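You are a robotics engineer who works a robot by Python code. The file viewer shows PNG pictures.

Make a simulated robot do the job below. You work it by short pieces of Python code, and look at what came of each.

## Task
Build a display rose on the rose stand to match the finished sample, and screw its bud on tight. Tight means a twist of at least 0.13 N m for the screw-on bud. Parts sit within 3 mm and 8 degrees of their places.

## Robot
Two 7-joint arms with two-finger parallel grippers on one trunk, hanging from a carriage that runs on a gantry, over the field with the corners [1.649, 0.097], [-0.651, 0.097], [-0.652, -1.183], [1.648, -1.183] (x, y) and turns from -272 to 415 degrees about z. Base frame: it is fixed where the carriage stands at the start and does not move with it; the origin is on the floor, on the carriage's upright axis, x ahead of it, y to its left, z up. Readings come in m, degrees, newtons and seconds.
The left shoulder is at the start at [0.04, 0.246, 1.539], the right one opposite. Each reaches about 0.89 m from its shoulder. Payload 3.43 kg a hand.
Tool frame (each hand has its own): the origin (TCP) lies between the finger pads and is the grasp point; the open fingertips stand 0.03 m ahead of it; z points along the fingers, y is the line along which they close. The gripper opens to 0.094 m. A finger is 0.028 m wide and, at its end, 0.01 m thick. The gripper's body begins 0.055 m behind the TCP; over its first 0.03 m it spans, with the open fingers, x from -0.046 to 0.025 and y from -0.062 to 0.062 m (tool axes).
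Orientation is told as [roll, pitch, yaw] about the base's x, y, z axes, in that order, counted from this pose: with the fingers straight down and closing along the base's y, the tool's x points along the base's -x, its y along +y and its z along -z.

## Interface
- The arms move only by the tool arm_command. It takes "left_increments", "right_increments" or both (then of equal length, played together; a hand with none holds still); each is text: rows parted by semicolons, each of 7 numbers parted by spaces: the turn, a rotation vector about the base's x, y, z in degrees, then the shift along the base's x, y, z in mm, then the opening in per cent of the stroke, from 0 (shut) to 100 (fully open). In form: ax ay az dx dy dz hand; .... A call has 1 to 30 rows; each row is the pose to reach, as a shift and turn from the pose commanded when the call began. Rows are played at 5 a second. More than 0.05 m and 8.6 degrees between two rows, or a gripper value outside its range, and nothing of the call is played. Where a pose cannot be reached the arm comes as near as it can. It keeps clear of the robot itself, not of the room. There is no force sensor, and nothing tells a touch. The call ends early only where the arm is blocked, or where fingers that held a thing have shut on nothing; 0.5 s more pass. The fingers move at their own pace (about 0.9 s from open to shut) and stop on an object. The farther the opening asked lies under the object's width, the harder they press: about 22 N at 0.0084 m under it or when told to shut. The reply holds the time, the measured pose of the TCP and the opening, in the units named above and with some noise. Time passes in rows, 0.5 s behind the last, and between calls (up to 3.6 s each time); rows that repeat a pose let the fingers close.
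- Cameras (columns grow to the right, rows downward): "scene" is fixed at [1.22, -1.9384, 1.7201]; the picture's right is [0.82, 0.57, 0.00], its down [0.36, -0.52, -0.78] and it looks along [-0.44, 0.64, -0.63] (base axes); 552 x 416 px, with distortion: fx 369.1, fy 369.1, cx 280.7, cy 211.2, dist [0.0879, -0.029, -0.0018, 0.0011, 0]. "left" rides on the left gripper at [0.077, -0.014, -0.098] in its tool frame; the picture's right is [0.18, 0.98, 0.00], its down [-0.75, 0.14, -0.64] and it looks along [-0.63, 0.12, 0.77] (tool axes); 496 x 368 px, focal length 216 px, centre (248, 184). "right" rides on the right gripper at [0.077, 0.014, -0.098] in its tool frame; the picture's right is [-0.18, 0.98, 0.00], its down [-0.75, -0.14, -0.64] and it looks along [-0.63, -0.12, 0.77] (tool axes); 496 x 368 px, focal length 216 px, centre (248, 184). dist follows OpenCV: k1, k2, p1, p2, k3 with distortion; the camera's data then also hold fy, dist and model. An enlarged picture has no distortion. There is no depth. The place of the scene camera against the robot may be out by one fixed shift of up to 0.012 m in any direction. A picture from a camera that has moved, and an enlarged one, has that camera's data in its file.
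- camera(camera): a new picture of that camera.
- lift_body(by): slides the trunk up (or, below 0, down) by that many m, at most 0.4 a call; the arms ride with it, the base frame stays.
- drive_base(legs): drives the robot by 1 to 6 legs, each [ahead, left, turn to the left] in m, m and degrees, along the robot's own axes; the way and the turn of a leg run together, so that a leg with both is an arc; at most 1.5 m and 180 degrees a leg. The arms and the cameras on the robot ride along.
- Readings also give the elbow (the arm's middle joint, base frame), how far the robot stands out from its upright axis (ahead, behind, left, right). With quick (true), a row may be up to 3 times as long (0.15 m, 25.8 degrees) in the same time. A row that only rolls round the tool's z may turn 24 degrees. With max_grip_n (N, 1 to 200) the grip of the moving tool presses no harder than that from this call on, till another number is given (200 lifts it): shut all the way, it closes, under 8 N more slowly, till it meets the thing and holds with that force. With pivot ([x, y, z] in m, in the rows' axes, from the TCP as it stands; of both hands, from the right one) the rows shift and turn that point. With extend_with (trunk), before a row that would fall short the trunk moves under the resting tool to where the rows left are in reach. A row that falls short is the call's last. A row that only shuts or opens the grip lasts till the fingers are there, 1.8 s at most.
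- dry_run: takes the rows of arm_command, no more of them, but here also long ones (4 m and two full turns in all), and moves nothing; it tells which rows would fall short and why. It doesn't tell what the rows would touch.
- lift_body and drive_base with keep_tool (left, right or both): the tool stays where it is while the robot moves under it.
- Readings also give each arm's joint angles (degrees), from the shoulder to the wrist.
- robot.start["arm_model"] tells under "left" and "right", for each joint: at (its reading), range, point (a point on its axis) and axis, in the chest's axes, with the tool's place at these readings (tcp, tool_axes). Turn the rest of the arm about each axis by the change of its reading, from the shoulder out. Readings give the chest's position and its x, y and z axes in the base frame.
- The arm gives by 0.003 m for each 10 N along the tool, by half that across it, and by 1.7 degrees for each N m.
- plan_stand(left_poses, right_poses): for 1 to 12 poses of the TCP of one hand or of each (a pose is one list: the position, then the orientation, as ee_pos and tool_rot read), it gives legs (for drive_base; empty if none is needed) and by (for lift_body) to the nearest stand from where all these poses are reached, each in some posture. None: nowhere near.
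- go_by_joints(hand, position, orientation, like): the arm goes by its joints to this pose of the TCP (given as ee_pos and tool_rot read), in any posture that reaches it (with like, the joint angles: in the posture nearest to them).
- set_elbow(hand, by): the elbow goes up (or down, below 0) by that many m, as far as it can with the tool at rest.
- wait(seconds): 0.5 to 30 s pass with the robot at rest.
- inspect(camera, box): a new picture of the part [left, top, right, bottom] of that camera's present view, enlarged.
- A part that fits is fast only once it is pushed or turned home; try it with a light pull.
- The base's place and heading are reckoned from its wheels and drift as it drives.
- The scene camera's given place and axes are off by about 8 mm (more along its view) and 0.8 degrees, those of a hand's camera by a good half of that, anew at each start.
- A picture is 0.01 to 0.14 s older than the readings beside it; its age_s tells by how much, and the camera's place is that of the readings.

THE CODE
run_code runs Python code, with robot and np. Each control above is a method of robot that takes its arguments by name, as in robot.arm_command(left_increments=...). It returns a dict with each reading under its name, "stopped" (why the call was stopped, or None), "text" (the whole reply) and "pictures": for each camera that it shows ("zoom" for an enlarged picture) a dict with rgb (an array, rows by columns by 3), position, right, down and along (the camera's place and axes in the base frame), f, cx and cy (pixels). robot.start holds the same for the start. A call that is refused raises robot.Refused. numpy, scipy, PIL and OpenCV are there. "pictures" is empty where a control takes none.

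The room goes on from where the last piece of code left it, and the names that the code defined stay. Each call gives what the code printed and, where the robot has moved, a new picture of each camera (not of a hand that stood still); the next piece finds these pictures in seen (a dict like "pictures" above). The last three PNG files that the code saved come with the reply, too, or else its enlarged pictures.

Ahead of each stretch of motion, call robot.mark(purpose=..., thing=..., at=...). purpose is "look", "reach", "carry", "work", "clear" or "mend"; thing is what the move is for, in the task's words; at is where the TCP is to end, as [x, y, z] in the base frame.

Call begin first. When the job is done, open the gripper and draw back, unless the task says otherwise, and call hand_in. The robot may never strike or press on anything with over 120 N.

Request:
begin()

```text
The code runs in /workdir/runs/start0.
time: 0.0
left_ee_pos: [0.4878, 0.3139, 1.054]
left_tool_rot: [0.0, -0.1, 0.0]
left_width: 0.0943
left_joint angles: [10.2, 2.5, 5.8, 89.8, 8.1, -100.2, -14.2]
left_elbow: [0.1285, 0.2641, 1.2126]
right_ee_pos: [0.6254, -0.2113, 1.0681]
right_tool_rot: [0.0, 0.0, 0.0]
right_width: 0.094
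right_joint angles: [36.0, -2.2, -3.1, 54.9, 2.0, -90.9, 1.8]
right_elbow: [0.2658, -0.2335, 1.2858]
trunk travel left (down, up): [-0.692, 0.089]
robot x, y, heading: [0.001, 0.0049, 0.0]
stands out: [0.671, 0.094, 0.375, 0.306]
chest position: [-0.0007, 0.0004, 1.5388]
chest axes: [[1.0, 0.0, 0.0], [0.0, 1.0, 0.0], [0.0, 0.0, 1.0]]
at 0 s; pictures: scene, right, left
```

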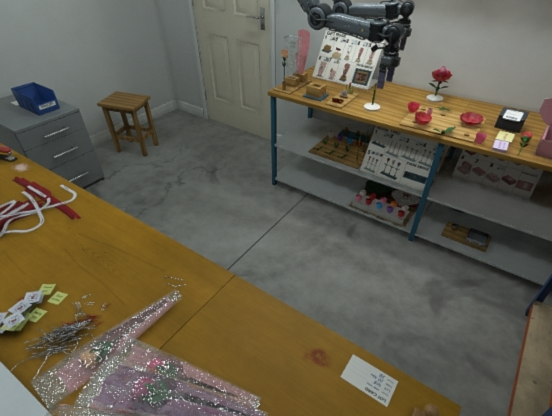

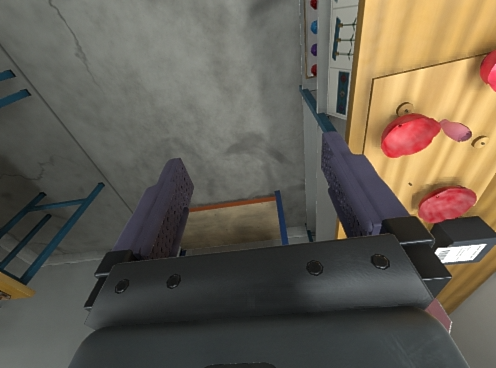

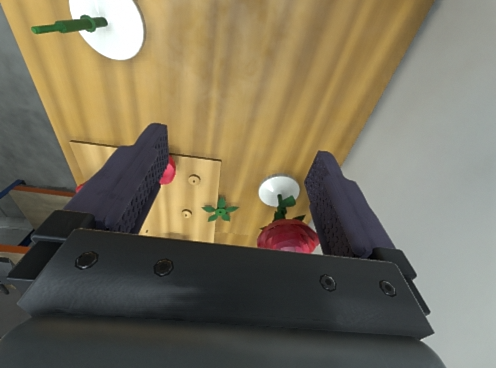

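```python
print(robot.start.keys())
print(robot.start['arm_model'])
from PIL import Image
def sv(p,name,scale=1):
    im=Image.fromarray(p['rgb'])
    if scale!=1: im=im.resize((int(im.width*scale),int(im.height*scale)),Image.LANCZOS)
    im.save(name)
r=robot.inspect(camera='scene',box=[350,40,552,180]); z1=r['pictures']['zoom']; print({k:v for k,v in z1.items() if k!='rgb'}, z1['rgb'].shape); sv(z1,'a.png')
r=robot.inspect(camera='scene',box=[400,55,480,115]); z2=r['pictures']['zoom'];sv(z2,'b.png')
r=robot.inspect(camera='scene',box=[395,90,495,155]); z3=r['pictures']['zoom'];sv(z3,'c.png')
for k,p in robot.start['pictures'].items(): print(k,{k:v for k,v in p.items() if k!='rgb'})
```

```text
dict_keys(['stopped', 'text', 'time', 'left_ee_pos', 'left_tool_rot', 'left_width', 'left_joint angles', 'left_elbow', 'right_ee_pos', 'right_tool_rot', 'right_width', 'right_joint angles', 'right_elbow', 'trunk travel left (down, up)', 'robot x, y, heading', 'stands out', 'chest position', 'chest axes', 'pictures', 'arm_model'])
{'left': {'at': [10.18, 2.52, 5.8, 89.77, 8.15, -100.24, -14.17], 'range': [[-66.0, 170.0], [-23.0, 147.0], [-147.0, 147.0], [2.0, 144.0], [-84.0, 84.0], [-115.0, 115.0], [-172.0, 172.0]], 'point': [[0.04, 0.1732, 0.0], [0.04, 0.2462, 0.0], [0.0579, 0.2507, -0.0999], [0.1304, 0.2642, -0.3275], [0.4129, 0.2942, -0.3084], [0.4875, 0.3131, -0.2945], [0.4875, 0.3131, -0.3495]], 'axis': [[0.0, -1.0, 0.0], [0.9843, 0.0, 0.1767], [-0.1765, -0.044, 0.9833], [0.1072, -0.9939, -0.0252], [-0.1726, -0.0436, 0.984], [0.2449, -0.9695, 0.0], [-0.0001, 0.0, 1.0]], 'slides': [False, False, False, False, False, False, False], 'tcp': [0.4875, 0.3131, -0.4845], 'tool_axes': [[-1.0, -0.0001, -0.0001], [-0.0001, 1.0, 0.0], [0.0001, 0.0, -1.0]]}, 'right': {'at': [35.95, -2.2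, -3.08, 54.9, 1.98, -90.9, 1.8], 'range': [[-66.0, 170.0], [-23.0, 147.0], [-147.0, 147.0], [2.0, 144.0], [-84.0, 84.0], [-115.0, 115.0], [-172.0, 172.0]], 'point': [[0.04, -0.1732, 0.0], [0.04, -0.2462, 0.0], [0.0996, -0.2423, -0.0822], [0.264, -0.2315, -0.2557], [0.5469, -0.2128, -0.2824], [0.625, -0.2103, -0.2812], [0.625, -0.2103, -0.3362]], 'axis': [[0.0, -1.0, 0.0], [-0.8095, 0.0, -0.5871], [0.5867, 0.0384, -0.8089], [0.066, -0.9978, 0.0006], [0.0158, 0.0005, -0.9999], [0.0315, -0.9995, 0.0], [0.0001, 0.0, -1.0]], 'slides': [False, False, False, False, False, False, False], 'tcp': [0.625, -0.2103, -0.4712], 'tool_axes': [[-1.0, -0.0001, -0.0001], [-0.0001, 1.0, 0.0], [0.0001, 0.0, -1.0]]}}
{'position': array([ 1.22  , -1.9384,  1.7201]), 'right': array([0.8224, 0.569 , 0.    ]), 'down': array([ 0.3582, -0.5177, -0.777 ]), 'along': array([-0.4421,  0.639 , -0.6295]), 'f': 1054.6, 'cx': -193.8, 'cy': 490.2, 'age_s': 0.116} (417, 552, 3)
scene {'position': array([ 1.22  , -1.9384,  1.7201]), 'right': array([0.8224, 0.569 , 0.    ]), 'down': array([ 0.3582, -0.5177, -0.777 ]), 'along': array([-0.4421,  0.639 , -0.6295]), 'f': 369.1, 'cx': 280.7, 'cy': 211.2, 'fy': 369.1, 'dist': array([ 0.0879, -0.029 , -0.0018,  0.0011,  0.    ]), 'model': 'radial', 'age_s': 0.116}
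right {'position': array([ 0.5475, -0.1955,  1.1653]), 'right': array([1.831e-01, 9.831e-01, 3.000e-04]), 'down': array([ 0.7541, -0.1407,  0.6416]), 'along': array([ 0.6307, -0.1172, -0.7671]), 'f': 216.1, 'cx': 248.0, 'cy': 184.0, 'age_s': 0.099}
left {'position': array([0.4111, 0.2985, 1.1523]), 'right': array([-0.1844,  0.9829,  0.0011]), 'down': array([0.7528, 0.1405, 0.643 ]), 'along': array([ 0.6318,  0.1194, -0.7658]), 'f': 216.1, 'cx': 248.0, 'cy': 184.0, 'age_s': 0.099}
at 0 s; pictures: a.png, b.png, c.png
```

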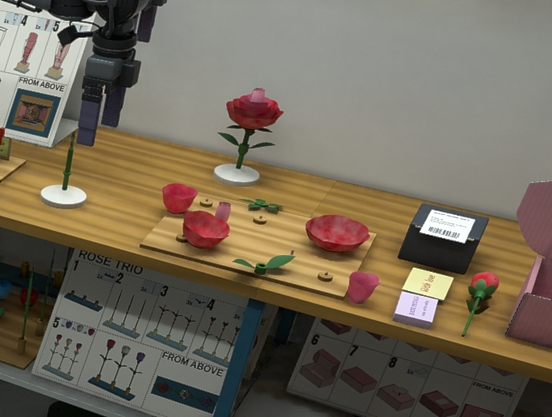

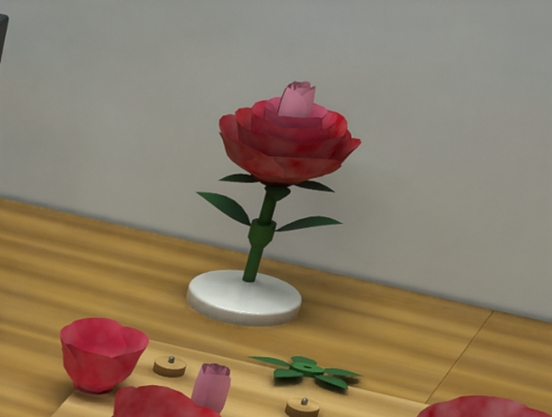

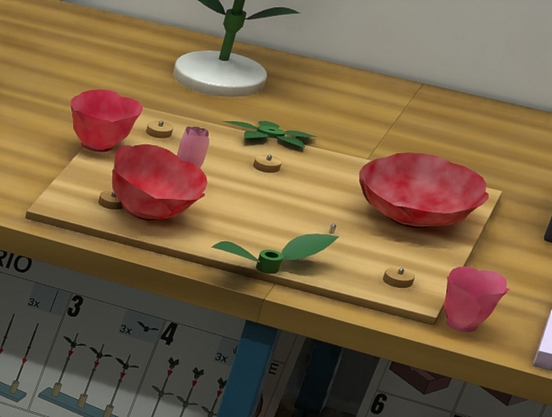

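```python
def zoom(cam,box,name,scale=1):
    r=robot.inspect(camera=cam,box=box); z=r['pictures']['zoom']; sv(z,name,scale); return z
zs=zoom('scene',[415,60,470,104],'a.png',2)
zst=zoom('scene',[350,78,398,115],'b.png',2)
zsg=zoom('scene',[305,25,385,90],'c.png',2)
```

```text
at 0 s; pictures: a.png, b.png, c.png
```

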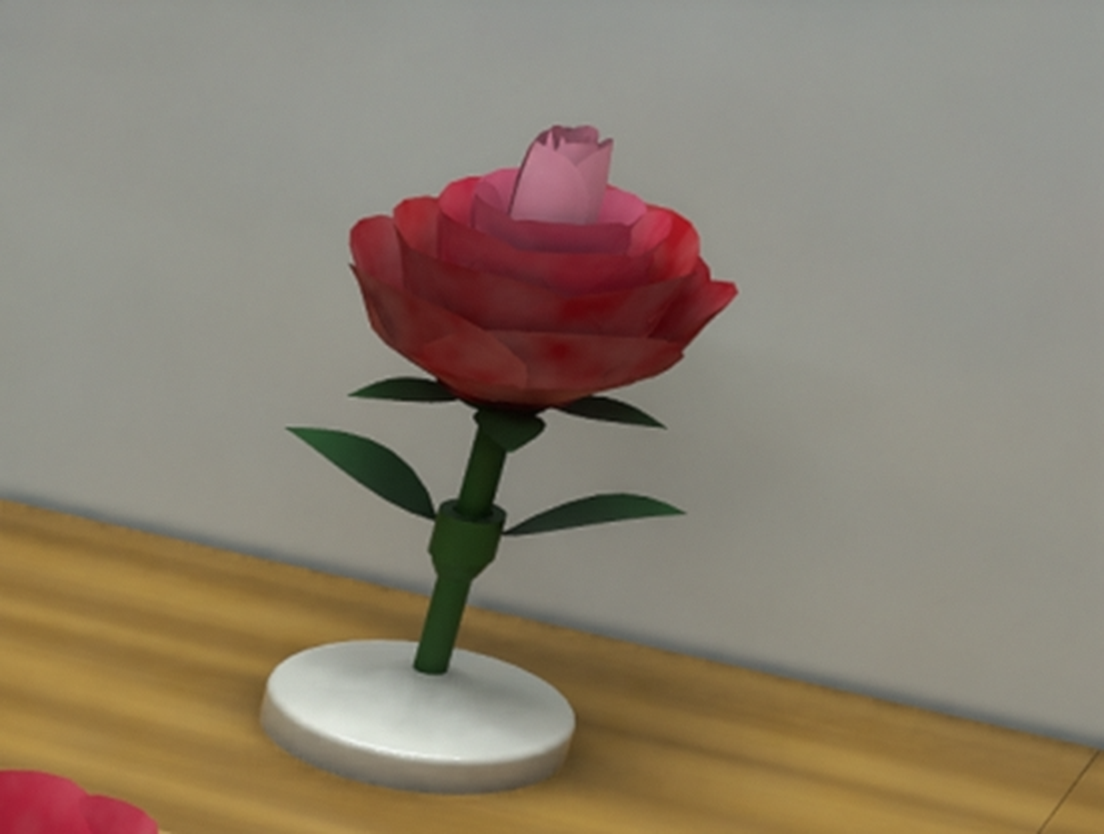

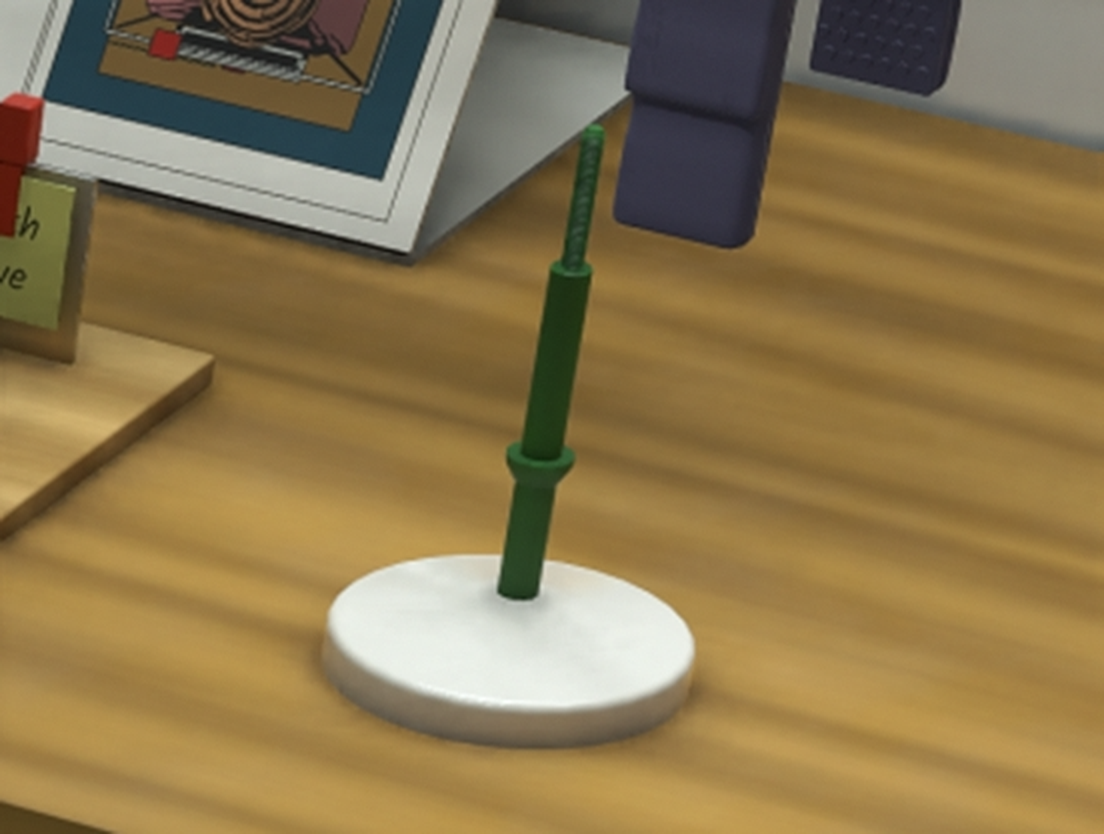

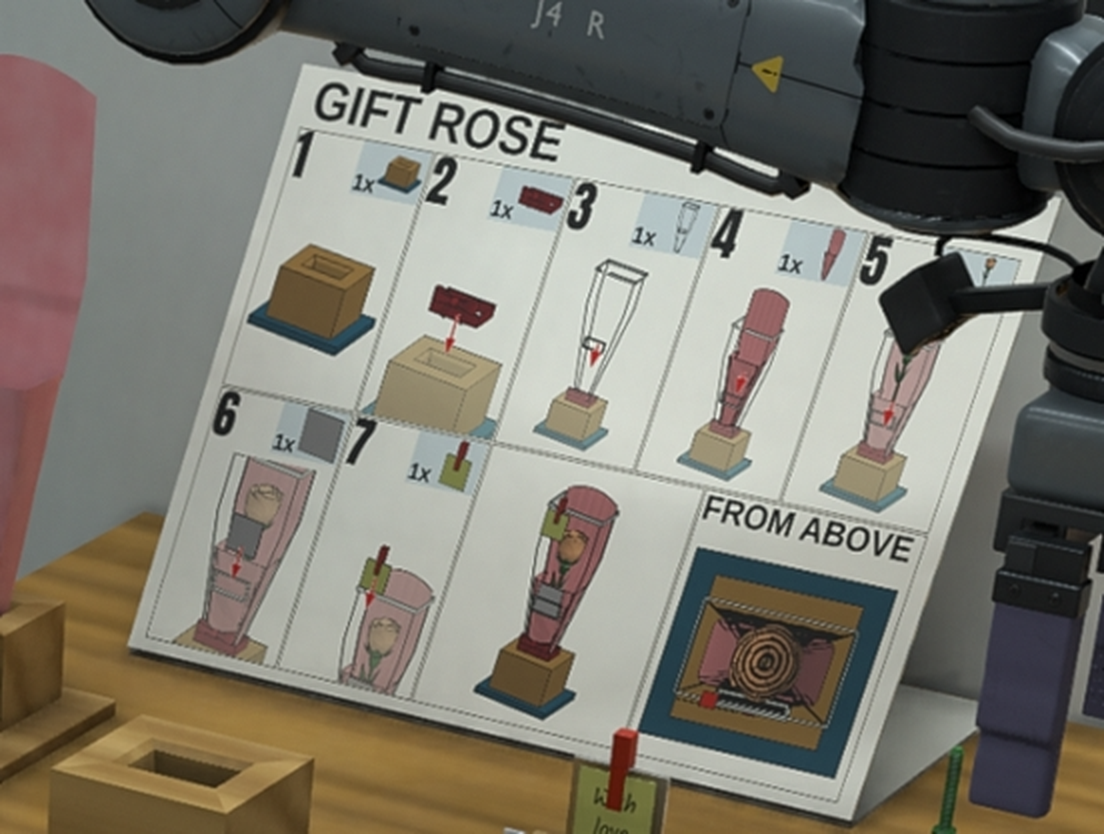

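```python
zl1=zoom('left',[20,0,160,80],'a.png',2)
zl2=zoom('left',[180,160,330,260],'b.png',2)
zr1=zoom('right',[350,50,496,240],'c.png',2)
```

```text
at 0 s; pictures: a.png, b.png, c.png
```

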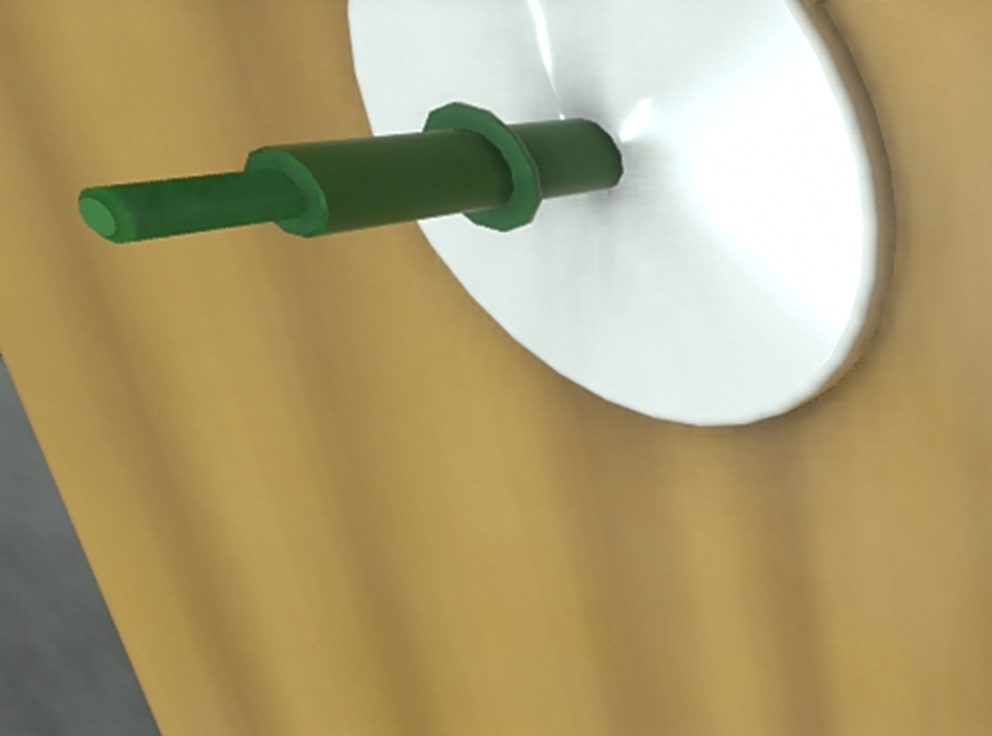

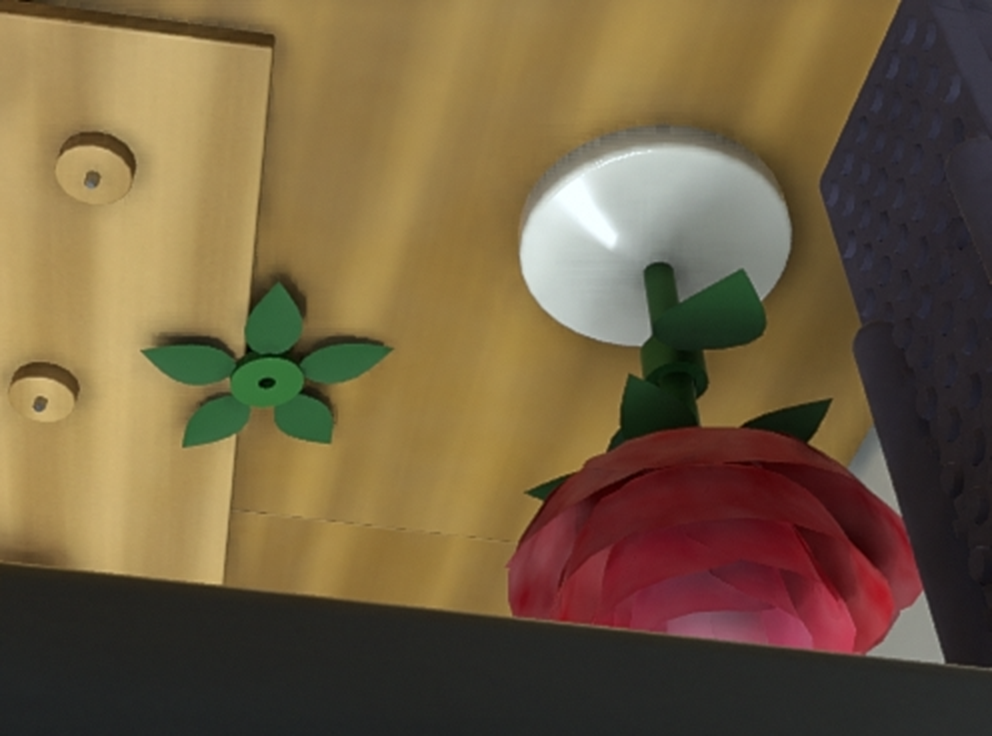

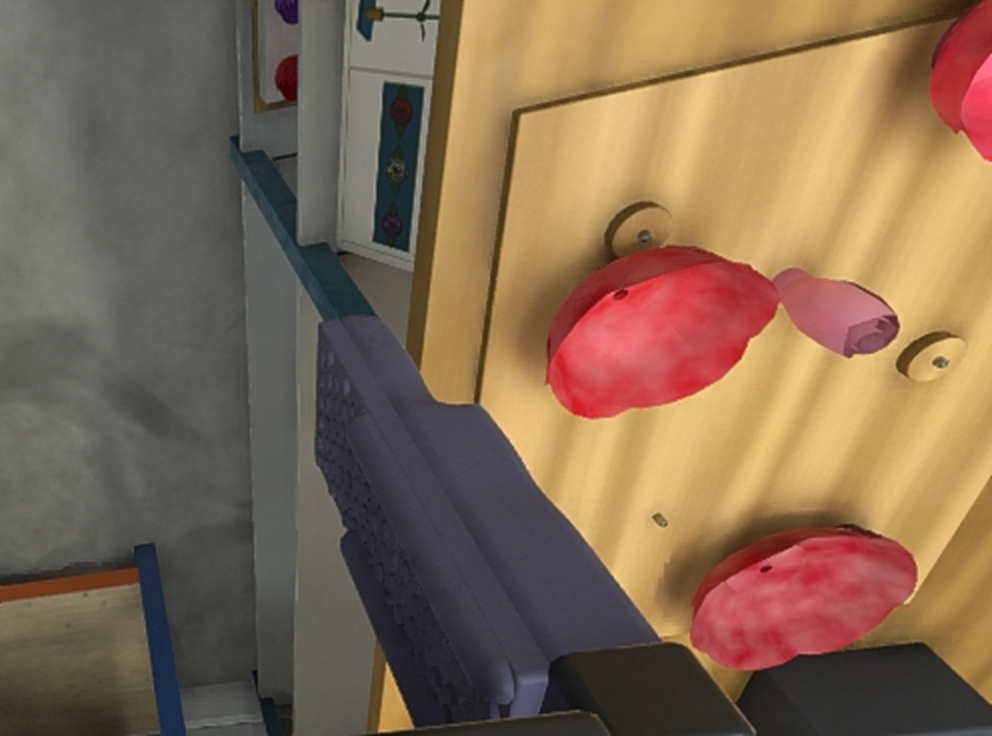

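```python
def ray(p,u,v,s=1):
    u=(u+0.5)/s-0.5 if s!=1 else u; v=(v+0.5)/s-0.5 if s!=1 else v
    d=p['along']+p['right']*(u-p['cx'])/p['f']+p['down']*(v-p['cy'])/p['f']
    return np.array(p['position']),d/np.linalg.norm(d)
def tri(rs):
    A=np.zeros((3,3));b=np.zeros(3)
    for o,d in rs:
        M=np.eye(3)-np.outer(d,d);A+=M;b+=M@o
    x=np.linalg.solve(A,b)
    return x,[float(np.linalg.norm(np.cross(x-o,d))) for o,d in rs]
def onz(r,z):
    o,d=r; return o+d*(z-o[2])/d[2]
def proj(p,X,s=1):
    X=np.asarray(X)-p['position']; w=X@p['along']
    u=p['cx']+p['f']*(X@p['right'])/w; v=p['cy']+p['f']*(X@p['down'])/w
    return np.stack([(u+.5)*s-.5,(v+.5)*s-.5],-1)
np.set_printoptions(precision=4,suppress=True)
for n,a,b in [('tip',(595,128),(96,215)),('shoulder',(571,268),(287,191)),('collar',(540,456),(482,166)),('foot',(518,594),(597,155))]:
    print(n,tri([ray(zst,*a,2),ray(zl1,*b,2)]))
print('sample foot',tri([ray(zs,430,668,2),ray(zl2,658,270,2)]))
print('calyx',tri([ray(z3,268,126),ray(zl2,267,382,2)]))
print('peg1',tri([ray(z3,160,122),ray(zl2,91,182,2)]))
print('peg2',tri([ray(z3,268,156),ray(zl2,39,406,2),ray(zr1,944,363,2)]))
print('peg3',tri([ray(z3,112,193),ray(zr1,645,238,2)]))
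print('bud',tri([ray(z3,197,130),ray(zr1,873,335,2)]))
print('pin',tri([ray(z3,333,225),ray(zr1,663,523,2)]))
print('board corner',tri([ray(z3,27,213),ray(zr1,519,113,2)]))
print(zl1['f'],zl2['f'],zr1['f'],zs['f'],zst['f'])
za=zoom('scene',[400,95,440,130],'a.png',2)
zb=zoom('scene',[425,112,470,146],'b.png',2)
zc=zoom('scene',[450,108,500,146],'c.png',2)
```

```text
tip (array([0.4583, 0.1272, 0.9342]), [0.0027444366237758385, 0.00274443662377558])
shoulder (array([0.4587, 0.1255, 0.8984]), [0.002901221836516578, 0.0029012218365166735])
collar (array([0.4592, 0.1238, 0.8491]), [0.0029479373370470715, 0.002947937337047073])
foot (array([0.4598, 0.123 , 0.812 ]), [0.0031552663057294347, 0.003155266305729397])
sample foot (array([0.7206, 0.4291, 0.8118]), [0.008392027721519939, 0.008392027721520005])
calyx (array([0.8076, 0.3073, 0.8017]), [0.006995943833085713, 0.006995943833085643])
peg1 (array([0.7158, 0.2426, 0.8084]), [0.005137736837982679, 0.005137736837982631])
peg2 (array([0.834 , 0.2207, 0.8012]), [0.011101364710424801, 0.005212994796348731, 0.00935766467560787])
peg3 (array([0.735 , 0.0412, 0.8133]), [0.004497402652219604, 0.0044974026522195155])
bud (array([0.7783, 0.1232, 0.8546]), [0.008648980417790506, 0.008648980417790239])
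pin (array([0.9258, 0.1104, 0.801 ]), [0.008296092194327677, 0.008296092194327554])
board corner (array([ 0.6756, -0.0167,  0.8006]), [0.0028598674084554334, 0.00285986740845559])
765.7 714.6 418.6 3557.4 4225.4
at 0 s; pictures: a.png, b.png, c.png
```

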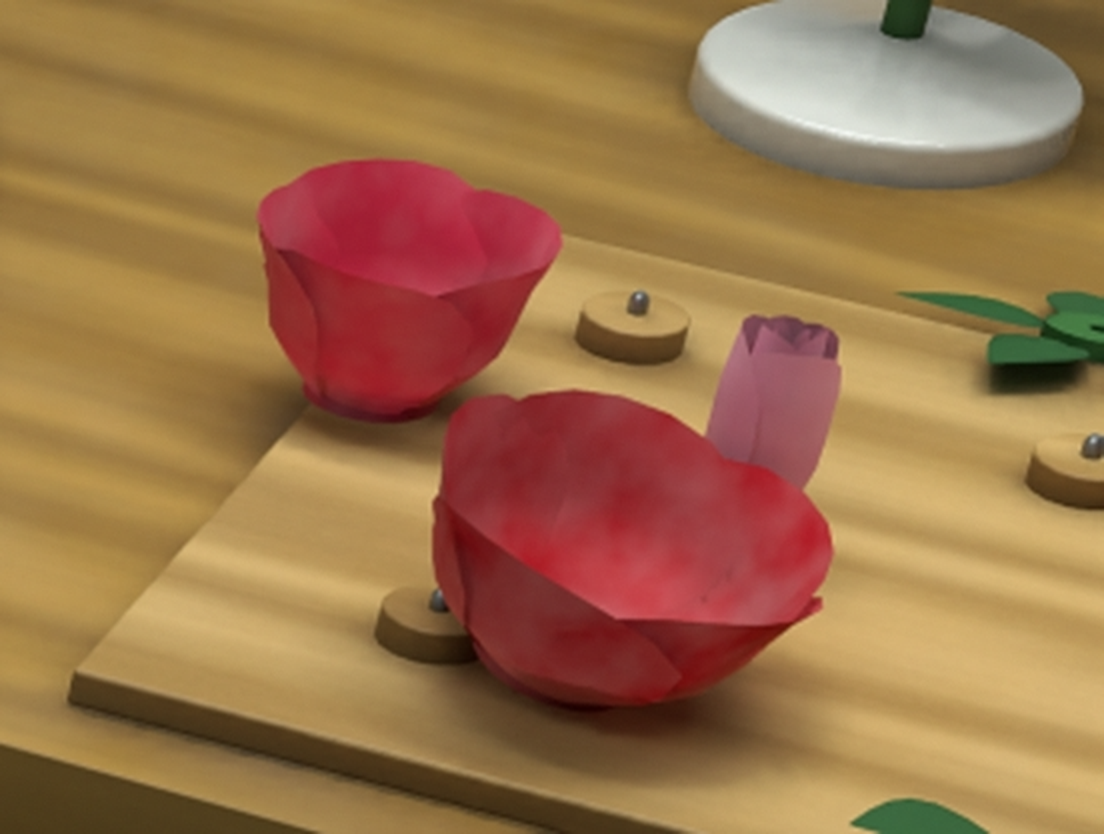

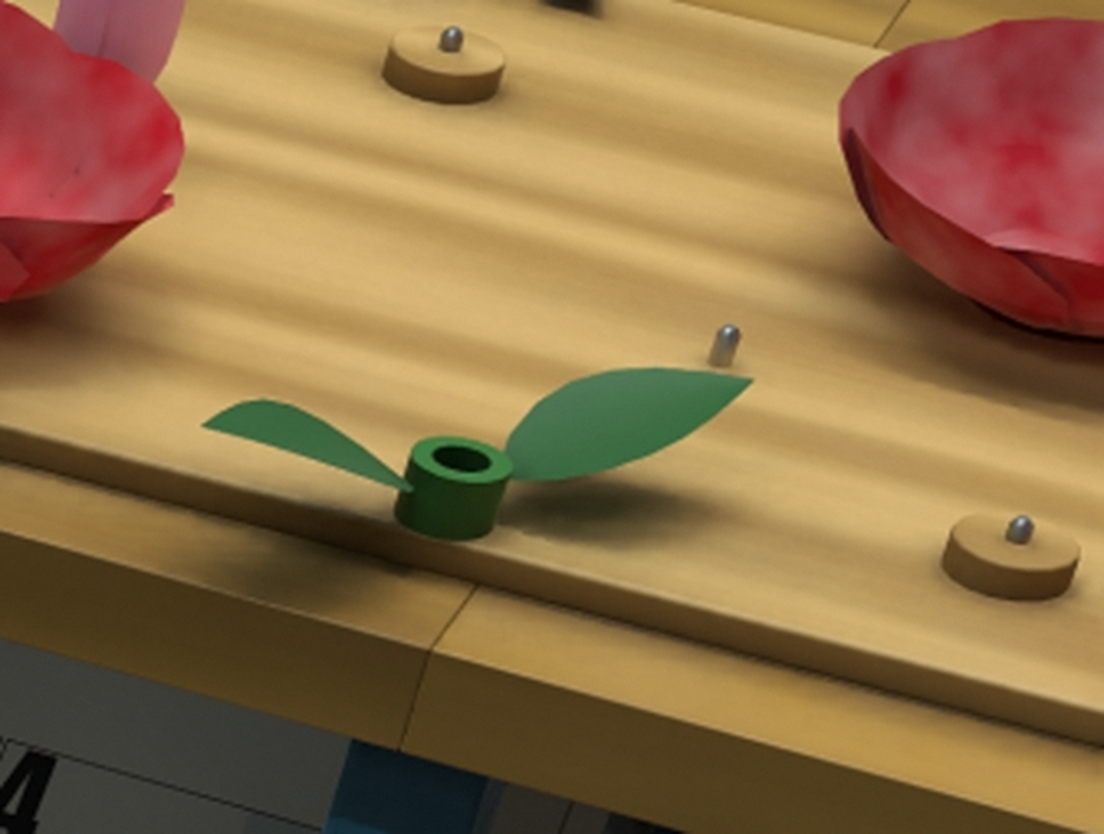

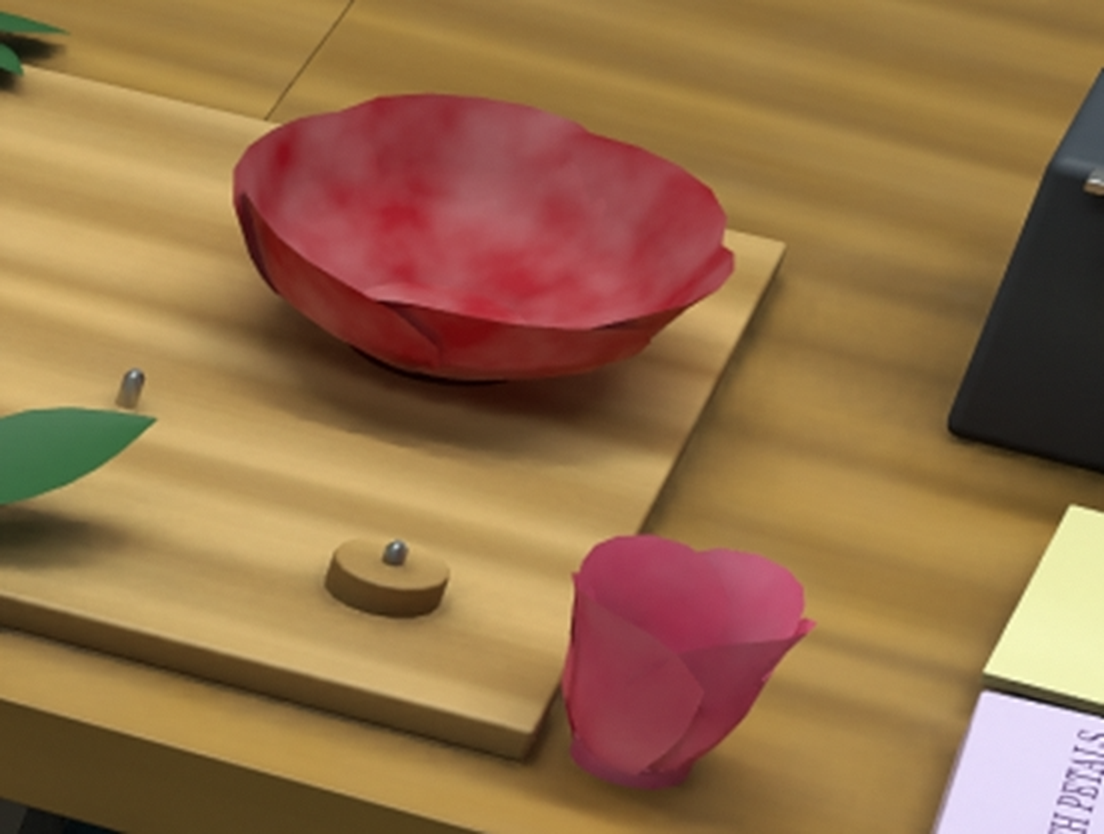

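```python
zd=zoom('scene',[485,100,552,160],'a.png',2)
ze=zoom('scene',[260,0,420,120],'b.png',2)
zr2=zoom('right',[372,95,452,165],'c.png',2)
```

```text
at 0 s; pictures: a.png, b.png, c.png
```

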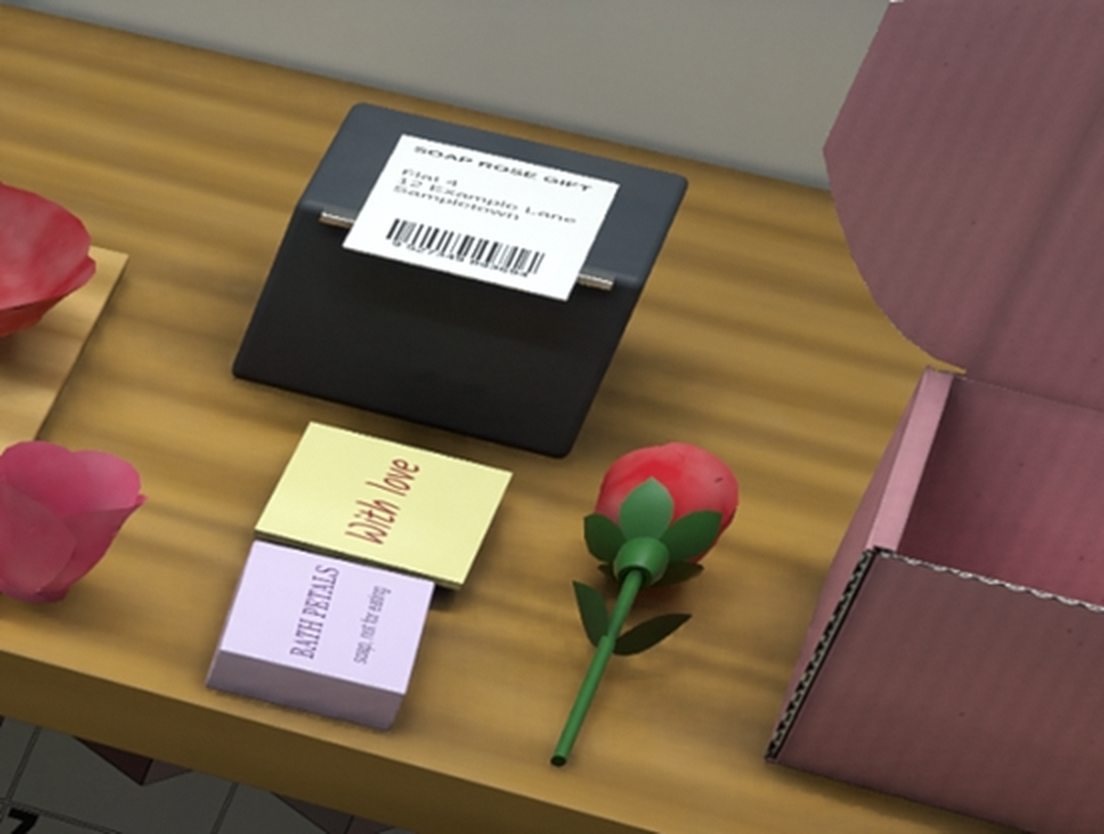

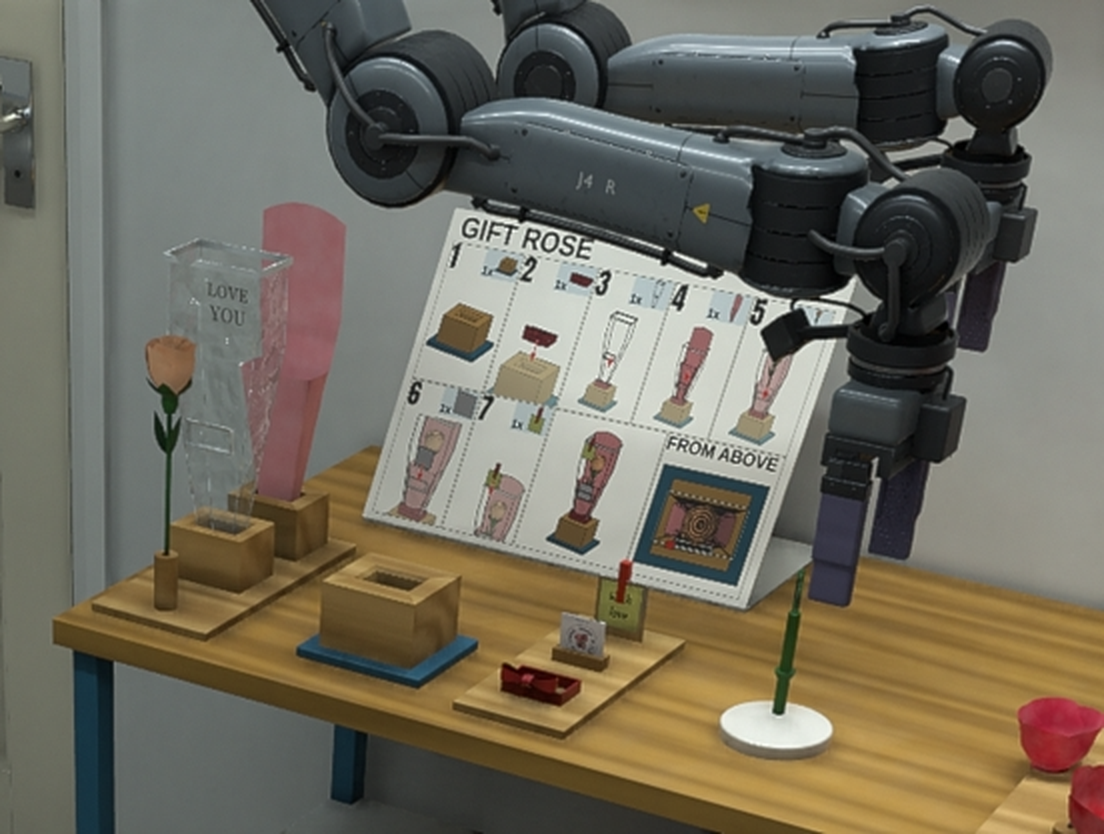

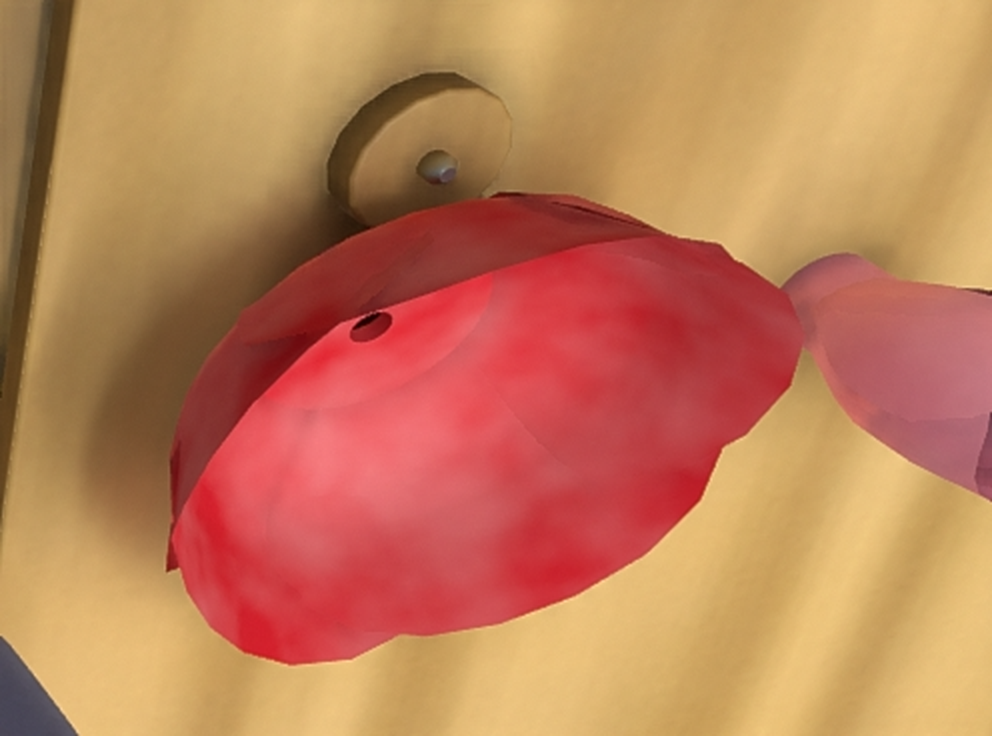

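```python
import time
t=time.time()
for i in range(4):
    r=robot.camera(camera='right'); p=r['pictures']['right']; print(p['position'],p['along'],r.get('right_ee_pos'),r.get('time'))
print(r.keys(), r['text'])
print(time.time()-t)
t=time.time()
for box in ([0,0,124,92],[124,92,248,184],[0,0,82.667,61.333]):
    r=robot.inspect(camera='right',box=box); p=r['pictures']['zoom']; print({k:v for k,v in p.items() if k!='rgb'},p['rgb'].shape)
print(time.time()-t)
for n,uv in [('sign br',(748,610)),('sign bl',(363,518)),('sign back',(815,543)),('card board fr',(558,738)),('card board br',(685,648)),('table fl',(55,620)),('table f',(700,800)),('table back',(1000,582)),('card',(620,638))]:
    print(n,onz(ray(ze,*uv,2),0.795))
print('leaf',onz(ray(zb,447,520,2),0.80),'cup1',onz(ray(zc,450,340,2),0.80),'cup4',onz(ray(zc,632,760,2),0.792),'cup3',onz(ray(za,372,395,2),0.80))
```

```text
[ 0.5475 -0.1955  1.1653] [ 0.6307 -0.1172 -0.7671] None None
[ 0.5475 -0.1955  1.1653] [ 0.6307 -0.1172 -0.7671] None None
[ 0.5475 -0.1955  1.1653] [ 0.6307 -0.1172 -0.7671] None None
[ 0.5475 -0.1955  1.1653] [ 0.6307 -0.1172 -0.7671] None None
dict_keys(['stopped', 'text', 'taken', 'pictures']) taken
0.7536454200744629
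{'position': array([ 0.5475, -0.1955,  1.1653]), 'right': array([0.1831, 0.9831, 0.0003]), 'down': array([ 0.7541, -0.1407,  0.6416]), 'along': array([ 0.6307, -0.1172, -0.7671]), 'f': 864.4, 'cx': 992.0, 'cy': 736.0, 'age_s': 0.099} (368, 496, 3)
{'position': array([ 0.5475, -0.1955,  1.1653]), 'right': array([0.1831, 0.9831, 0.0003]), 'down': array([ 0.7541, -0.1407,  0.6416]), 'along': array([ 0.6307, -0.1172, -0.7671]), 'f': 864.4, 'cx': 496.0, 'cy': 368.0, 'age_s': 0.099} (368, 496, 3)
{'position': array([ 0.5475, -0.1955,  1.1653]), 'right': array([0.1831, 0.9831, 0.0003]), 'down': array([ 0.7541, -0.1407,  0.6416]), 'along': array([ 0.6307, -0.1172, -0.7671]), 'f': 1296.1, 'cx': 1487.4, 'cy': 1103.6, 'age_s': 0.099} (368, 496, 3)
0.45900702476501465
sign br [0.3197 0.3676 0.795 ]
sign bl [-0.109   0.3745  0.795 ]
sign back [0.3001 0.5704 0.795 ]
card board fr [0.308  0.0044 0.795 ]
card board br [0.311  0.2488 0.795 ]
table fl [-0.2057 -0.0263  0.795 ]
table f [ 0.4615 -0.0388  0.795 ]
table back [0.4903 0.5732 0.795 ]
card [0.251  0.2363 0.795 ]
leaf [0.9021 0.005  0.8   ] cup1 [0.9869 0.1953 0.8   ] cup4 [1.0734 0.0126 0.792 ] cup3 [0.6792 0.1785 0.8   ]
at 0 s; pictures: 021_zoom.png, 022_zoom.png, 023_zoom.png
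```

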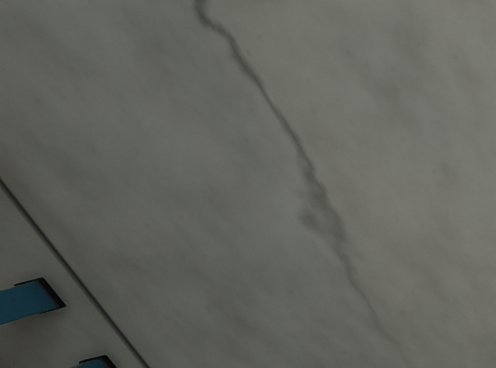

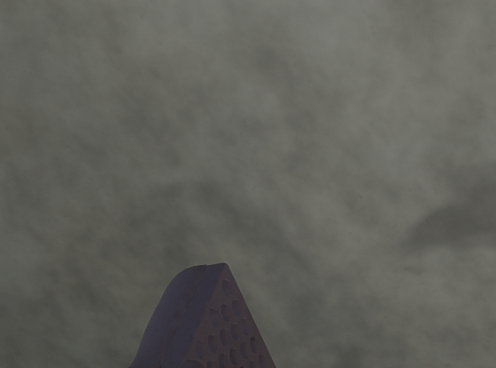

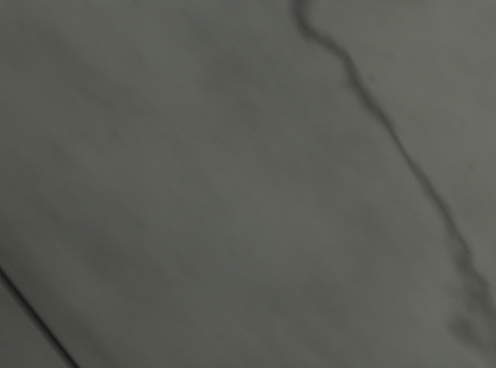

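```python
import cv2, pickle
from scipy.spatial.transform import Rotation as Rot
from scipy.optimize import least_squares
from PIL import ImageDraw
def ray(p,u,v,s=1):
    u=(u+0.5)/s; v=(v+0.5)/s
    d=p['along']+p['right']*(u-p['cx'])/p['f']+p['down']*(v-p['cy'])/p['f']
    return np.array(p['position']),d/np.linalg.norm(d)
def proj(p,X,s=1):
    X=np.asarray(X)-p['position']; w=X@p['along']
    u=p['cx']+p['f']*(X@p['right'])/w; v=p['cy']+p['f']*(X@p['down'])/w
    return np.stack([u*s-.5,v*s-.5],-1)
def mosaic(cam,n=6):
    W,H=496,368; M=np.zeros((H*n,W*n,3),np.uint8)
    for j in range(n):
        for i in range(n):
            p=robot.inspect(camera=cam,box=[W*i/n,H*j/n,W*(i+1)/n,H*(j+1)/n])['pictures']['zoom']
            M[j*H:(j+1)*H,i*W:(i+1)*W]=p['rgb']
    q={k:p[k] for k in ('position','right','down','along','f')}; q.update(rgb=M,cx=248.*n,cy=184.*n,cam=cam); return q
def crop(p,box,scale=None,gamma=1):
    x0,y0,x1,y1=[int(round(b)) for b in box]
    if scale is None: scale=1000/max(x1-x0,y1-y0)
    im=Image.fromarray(p['rgb']).crop((x0,y0,x1,y1)); w,h=int(round((x1-x0)*scale)),int(round((y1-y0)*scale))
    im=im.transform((w,h),Image.AFFINE,(1/scale,0,0,0,1/scale,0),Image.BICUBIC) if scale>=1 else im.resize((w,h),Image.LANCZOS)
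    a=np.array(im)
    if gamma!=1: a=(255*(a/255.)**gamma).astype(np.uint8)
    q=dict(p); q.update(rgb=a,f=p['f']*scale,cx=(p['cx']-x0)*scale,cy=(p['cy']-y0)*scale); return q
V={}
V['L0']=mosaic('left'); V['R0']=mosaic('right')
AM=robot.start['arm_model']
R0=np.diag([-1.,1,-1])
def RR(rpy): return Rot.from_euler('xyz',rpy,degrees=True).as_matrix()@R0
def rpy(R): return Rot.from_matrix(R@R0.T).as_euler('xyz',degrees=True)
def rot(ax,deg):
    ax=np.array({'x':[1,0,0],'y':[0,1,0],'z':[0,0,1]}[ax] if isinstance(ax,str) else ax,float)
    return Rot.from_rotvec(ax/np.linalg.norm(ax)*np.radians(deg)).as_matrix()
def fk(h,q,allp=False):
    m=AM[h]; R=np.eye(3); t=np.zeros(3); ps=[]
    for i in range(7):
        p=np.array(m['point'][i]); ps.append(R@p+t)
        Ri=rot(m['axis'][i],q[i]-m['at'][i]); t=t+R@(p-Ri@p); R=R@Ri
    out=(R@np.array(m['tcp'])+t, R@np.array(m['tool_axes']).T)
    return out+(ps,) if allp else out
def ik(h,P,R,chest,head,q0=None):
    Rc=rot('z',head); Pc=Rc.T@(np.array(P)-chest); Rt=Rc.T@R
    rg=np.array(AM[h]['range']); qn=np.array([20,15,0,80,0,-80,0.]); q0=qn if q0 is None else np.array(q0)
    def f(q):
        p,r=fk(h,q); return np.r_[(p-Pc)*1000,np.degrees(Rot.from_matrix(r@Rt.T).as_rotvec())*3,(q-qn)*np.array([1,1,1,1,1,1,0])*0.01]
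    s=least_squares(f,np.clip(q0,rg[:,0]+3.1,rg[:,1]-3.1),bounds=(rg[:,0]+3,rg[:,1]-3))
    return s.x,np.linalg.norm(s.fun[:6]),Rc@fk(h,s.x,True)[2][3]+chest
for chest in ([0.58,-0.25,1.42],[0.55,-0.28,1.39]):
  print(chest)
  for n,P in [('stand hi',(0.459,0.124,1.03)),('stand lo',(0.459,0.124,0.88)),('leaf',(0.9,0.0,0.83)),('calyx',(0.808,0.307,0.83)),('cup1',(0.987,0.195,0.85)),('cup2',(0.765,0.04,0.85)),('cup3',(0.68,0.18,0.86)),('cup4',(1.07,0.01,0.86))]:
    q,e,el=ik('right',P,RR([0,0,90]),np.array(chest),90); print(n,q.round(),round(e,2),el)
  q,e,el=ik('left',(0.459-0.155*0.82,0.124-0.155*0.57,0.925),RR([0,-45,35]),np.array(chest),90); print('L',q.round(),round(e,2),el)
sv(crop(V['R0'],[500,650,2700,1900],gamma=0.6),'a.png')
```

```text
[0.58, -0.25, 1.42]
stand hi [  13.  -17.  -43.   91.   -8. -112.   53.] 0.0 [ 0.7084 -0.1163  1.1149]
stand lo [ 13. -13. -45.  71.  -7. -89.  54.] 0.0 [ 0.7275 -0.1158  1.1083]
leaf [-26.  -9.  17. 109.   2. -81. -21.] 0.0 [ 0.782  -0.3319  1.1054]
calyx [ 25.  -0.  -2.  53.  -2. -78.   4.] 0.0 [ 0.8224 -0.0395  1.1256]
cup1 [  7.   3.  21.  80.   2. -87. -24.] 0.0 [ 0.8534 -0.1384  1.0885]
cup2 [-22.   5. -12. 109.  -3. -86.  16.] 0.0 [ 0.8502 -0.308   1.095 ]
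cup3 [  4.  -1. -20.  85.  -4. -90.  24.] 0.0 [ 0.8075 -0.1575  1.0843]
cup4 [ -8.  -7.  45. 101.  12. -90. -57.] 0.0 [ 0.8039 -0.2322  1.0812]
L [-36.  37.   5. 116. -48. -13.  17.] 0.0 [ 0.1262 -0.344   1.1862]
[0.55, -0.28, 1.39]
stand hi [  15.  -14.  -41.   95.   -0. -112.   43.] 13.66 [ 0.6958 -0.1317  1.0835]
stand lo [ 13. -12. -40.  76.  -8. -94.  49.] 0.0 [ 0.7055 -0.1409  1.0774]
leaf [-20.  -8.  20. 110.   7. -88. -28.] 0.0 [ 0.7586 -0.3305  1.0641]
calyx [ 30.   1.   1.  50.  -2. -80.   0.] 0.0 [ 0.8021 -0.0435  1.1123]
cup1 [ 13.   6.  22.  76.   4. -90. -27.] 0.0 [ 0.8409 -0.1354  1.0693]
cup2 [-19.   2.  -6. 111.   1. -92.   6.] 0.0 [ 0.8054 -0.3198  1.0594]
cup3 [  7.  -2. -15.  87.  -3. -94.  18.] 0.0 [ 0.7764 -0.1693  1.0578]
cup4 [ -3.  -2.  44.  99.  13. -95. -57.] 0.0 [ 0.8078 -0.238   1.0499]
L [-30.  42.  -2. 120. -46. -17.  26.] 0.0 [ 0.0766 -0.3374  1.1562]
at 0 s; pictures: a.png
```

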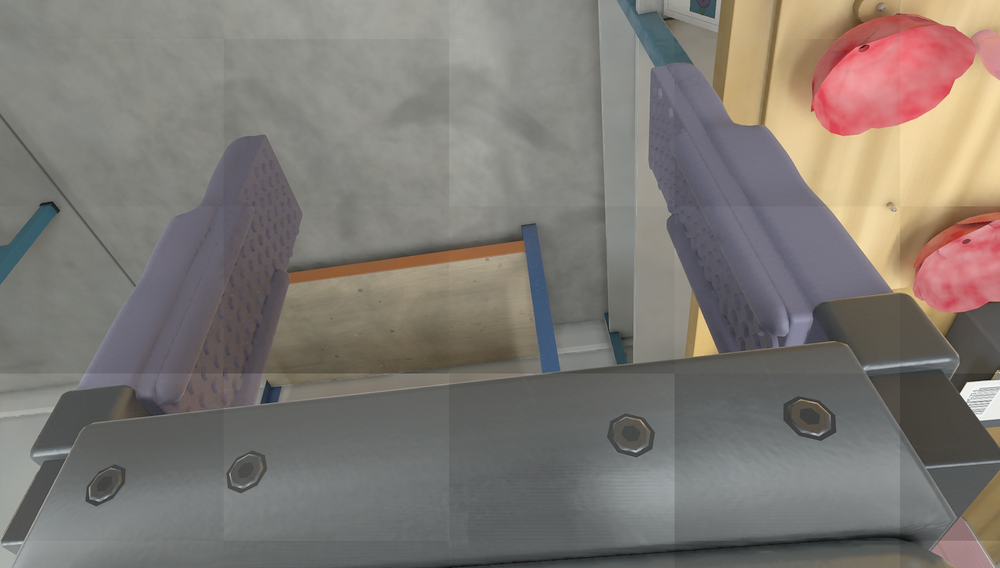

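```python
o,d=ray(ze,455,208,2); print('sign top',o+d*(-0.115-o[0])/d[0])
for chest in ([0.56,-0.21,1.48],[0.56,-0.20,1.539]):
  print(chest)
  for n,P,o in [('stand hi',(0.459,0.124,1.03),[0,0,90]),('stand lo',(0.459,0.124,0.88),[0,0,90]),('leaf',(0.9,0.0,0.83),[0,0,60]),('calyx',(0.808,0.307,0.83),[0,0,90]),('cup1',(0.987,0.13,0.85),[35,0,0]),('cup1 at st',(0.459,0.06,1.0),[35,0,0]),('cup2',(0.765,0.04,0.85),[0,0,90]),('cup3',(0.68,0.18,0.86),[0,0,90]),('cup4',(1.07,0.01,0.86),[0,0,90])]:
    q,e,el=ik('right',P,RR(o),np.array(chest),90); print(n,q.round(),round(e,2),el)
  q,e,el=ik('left',(0.459-0.155*0.82,0.124-0.155*0.57,0.925),RR([0,-45,35]),np.array(chest),90); print('L',q.round(),round(e,2),el)
```

```text
sign top [-0.115   0.5385  1.055 ]
[0.56, -0.21, 1.48]
stand hi [   6.  -10.  -46.   94.  -10. -105.   56.] 0.0 [ 0.7241 -0.1131  1.1547]
stand lo [  9.  -9. -49.  69.  -4. -81.  54.] 0.0 [ 0.7303 -0.1004  1.1557]
leaf [-27. -10.  24. 100.  -9. -71.  13.] 0.0 [ 0.7624 -0.2998  1.1685]
calyx [ 21.   1.  -1.  49.  -3. -70.   3.] 0.0 [ 0.8104 -0.0211  1.1741]
cup1 [-25.  16.  17.  88. -25. -27. 107.] 0.0 [ 0.9062 -0.2823  1.1748]
cup1 at st [-26. -20. -56.  95.  69. -29.  62.] 0.0 [ 0.6659 -0.2907  1.1945]
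cup2 [-26.   7. -10. 102.  -6. -75.  18.] 0.0 [ 0.8411 -0.2916  1.1642]
cup3 [ -1.   1. -20.  82.  -4. -80.  24.] 0.0 [ 0.8028 -0.1487  1.1404]
cup4 [ -6.  -9.  55.  91.   3. -80. -59.] 0.0 [ 0.7785 -0.1851  1.1412]
L [-39.  31.   1. 109. -42. -11.   4.] 0.0 [ 0.1389 -0.3284  1.2349]
[0.56, -0.2, 1.539]
stand hi [  6.  -8. -48.  87. -11. -97.  59.] 0.0 [ 0.7369 -0.107   1.2101]
stand lo [  9. -12. -49.  55.   2. -70.  48.] 0.0 [ 0.712  -0.0877  1.2201]
leaf [-27.  -0.  17.  87. -15. -60.  28.] 0.0 [ 0.8149 -0.2855  1.2228]
calyx [ 30.   0.  -1.  23.  -1. -53.   1.] 0.01 [0.8081 0.0361 1.2609]
cup1 [-21.  15.  14.  74. -21. -18. 101.] 0.0 [ 0.9008 -0.2492  1.2246]
cup1 at st [-24. -17. -55.  86.  63. -28.  75.] 0.0 [ 0.6838 -0.2716  1.2418]
cup2 [-23.   8. -13.  90.  -6. -65.  20.] 0.0 [ 0.848  -0.2644  1.2179]
cup3 [  0.   0. -21.  70.  -2. -70.  22.] 0.0 [ 0.7978 -0.1281  1.2003]
cup4 [ -8.  -4.  54.  78. -11. -70. -44.] 0.0 [ 0.8065 -0.1868  1.1998]
L [-35.  23.   2.  96. -45. -10.  -8.] 0.0 [ 0.1816 -0.3139  1.2659]
at 0 s; pictures: none, as the robot has not moved
```

```python
dx,dy=0.55,-0.185
k=np.pi/2
a=(dx+dy)*k/2; l=(dy-dx)*k/2
robot.mark(purpose='reach',thing='parts of the display rose',at=[dx+0.211,dy+0.625,1.068])
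r=robot.drive_base(legs=[[a,l,90]]); S=r
print(r['text'])
```

```text
time: 4.3
left_ee_pos: [0.2369, 0.2995, 1.0534]
left_tool_rot: [0.0, 0.1, 89.6]
left_width: 0.0943
left_joint angles: [10.2, 2.5, 5.8, 89.8, 8.2, -100.2, -14.2]
left_elbow: [0.2809, -0.0584, 1.2098]
right_ee_pos: [0.7612, 0.4338, 1.0675]
right_tool_rot: [0.0, -0.1, 89.5]
right_width: 0.094
right_joint angles: [36.0, -2.2, -3.1, 54.9, 2.0, -90.9, 1.8]
right_elbow: [0.7769, 0.0712, 1.2792]
trunk travel left (down, up): [-0.692, 0.089]
robot x, y, heading: [0.545, -0.1881, 89.6]
stands out: [0.671, 0.094, 0.375, 0.306]
chest position: [0.5443, -0.1908, 1.5387]
chest axes: [[0.0095, 1.0, 0.0], [-1.0, 0.0095, -0.0001], [-0.0001, 0.0, 1.0]]
cut short: leg 1
at 4 s; pictures: scene, right, left
```

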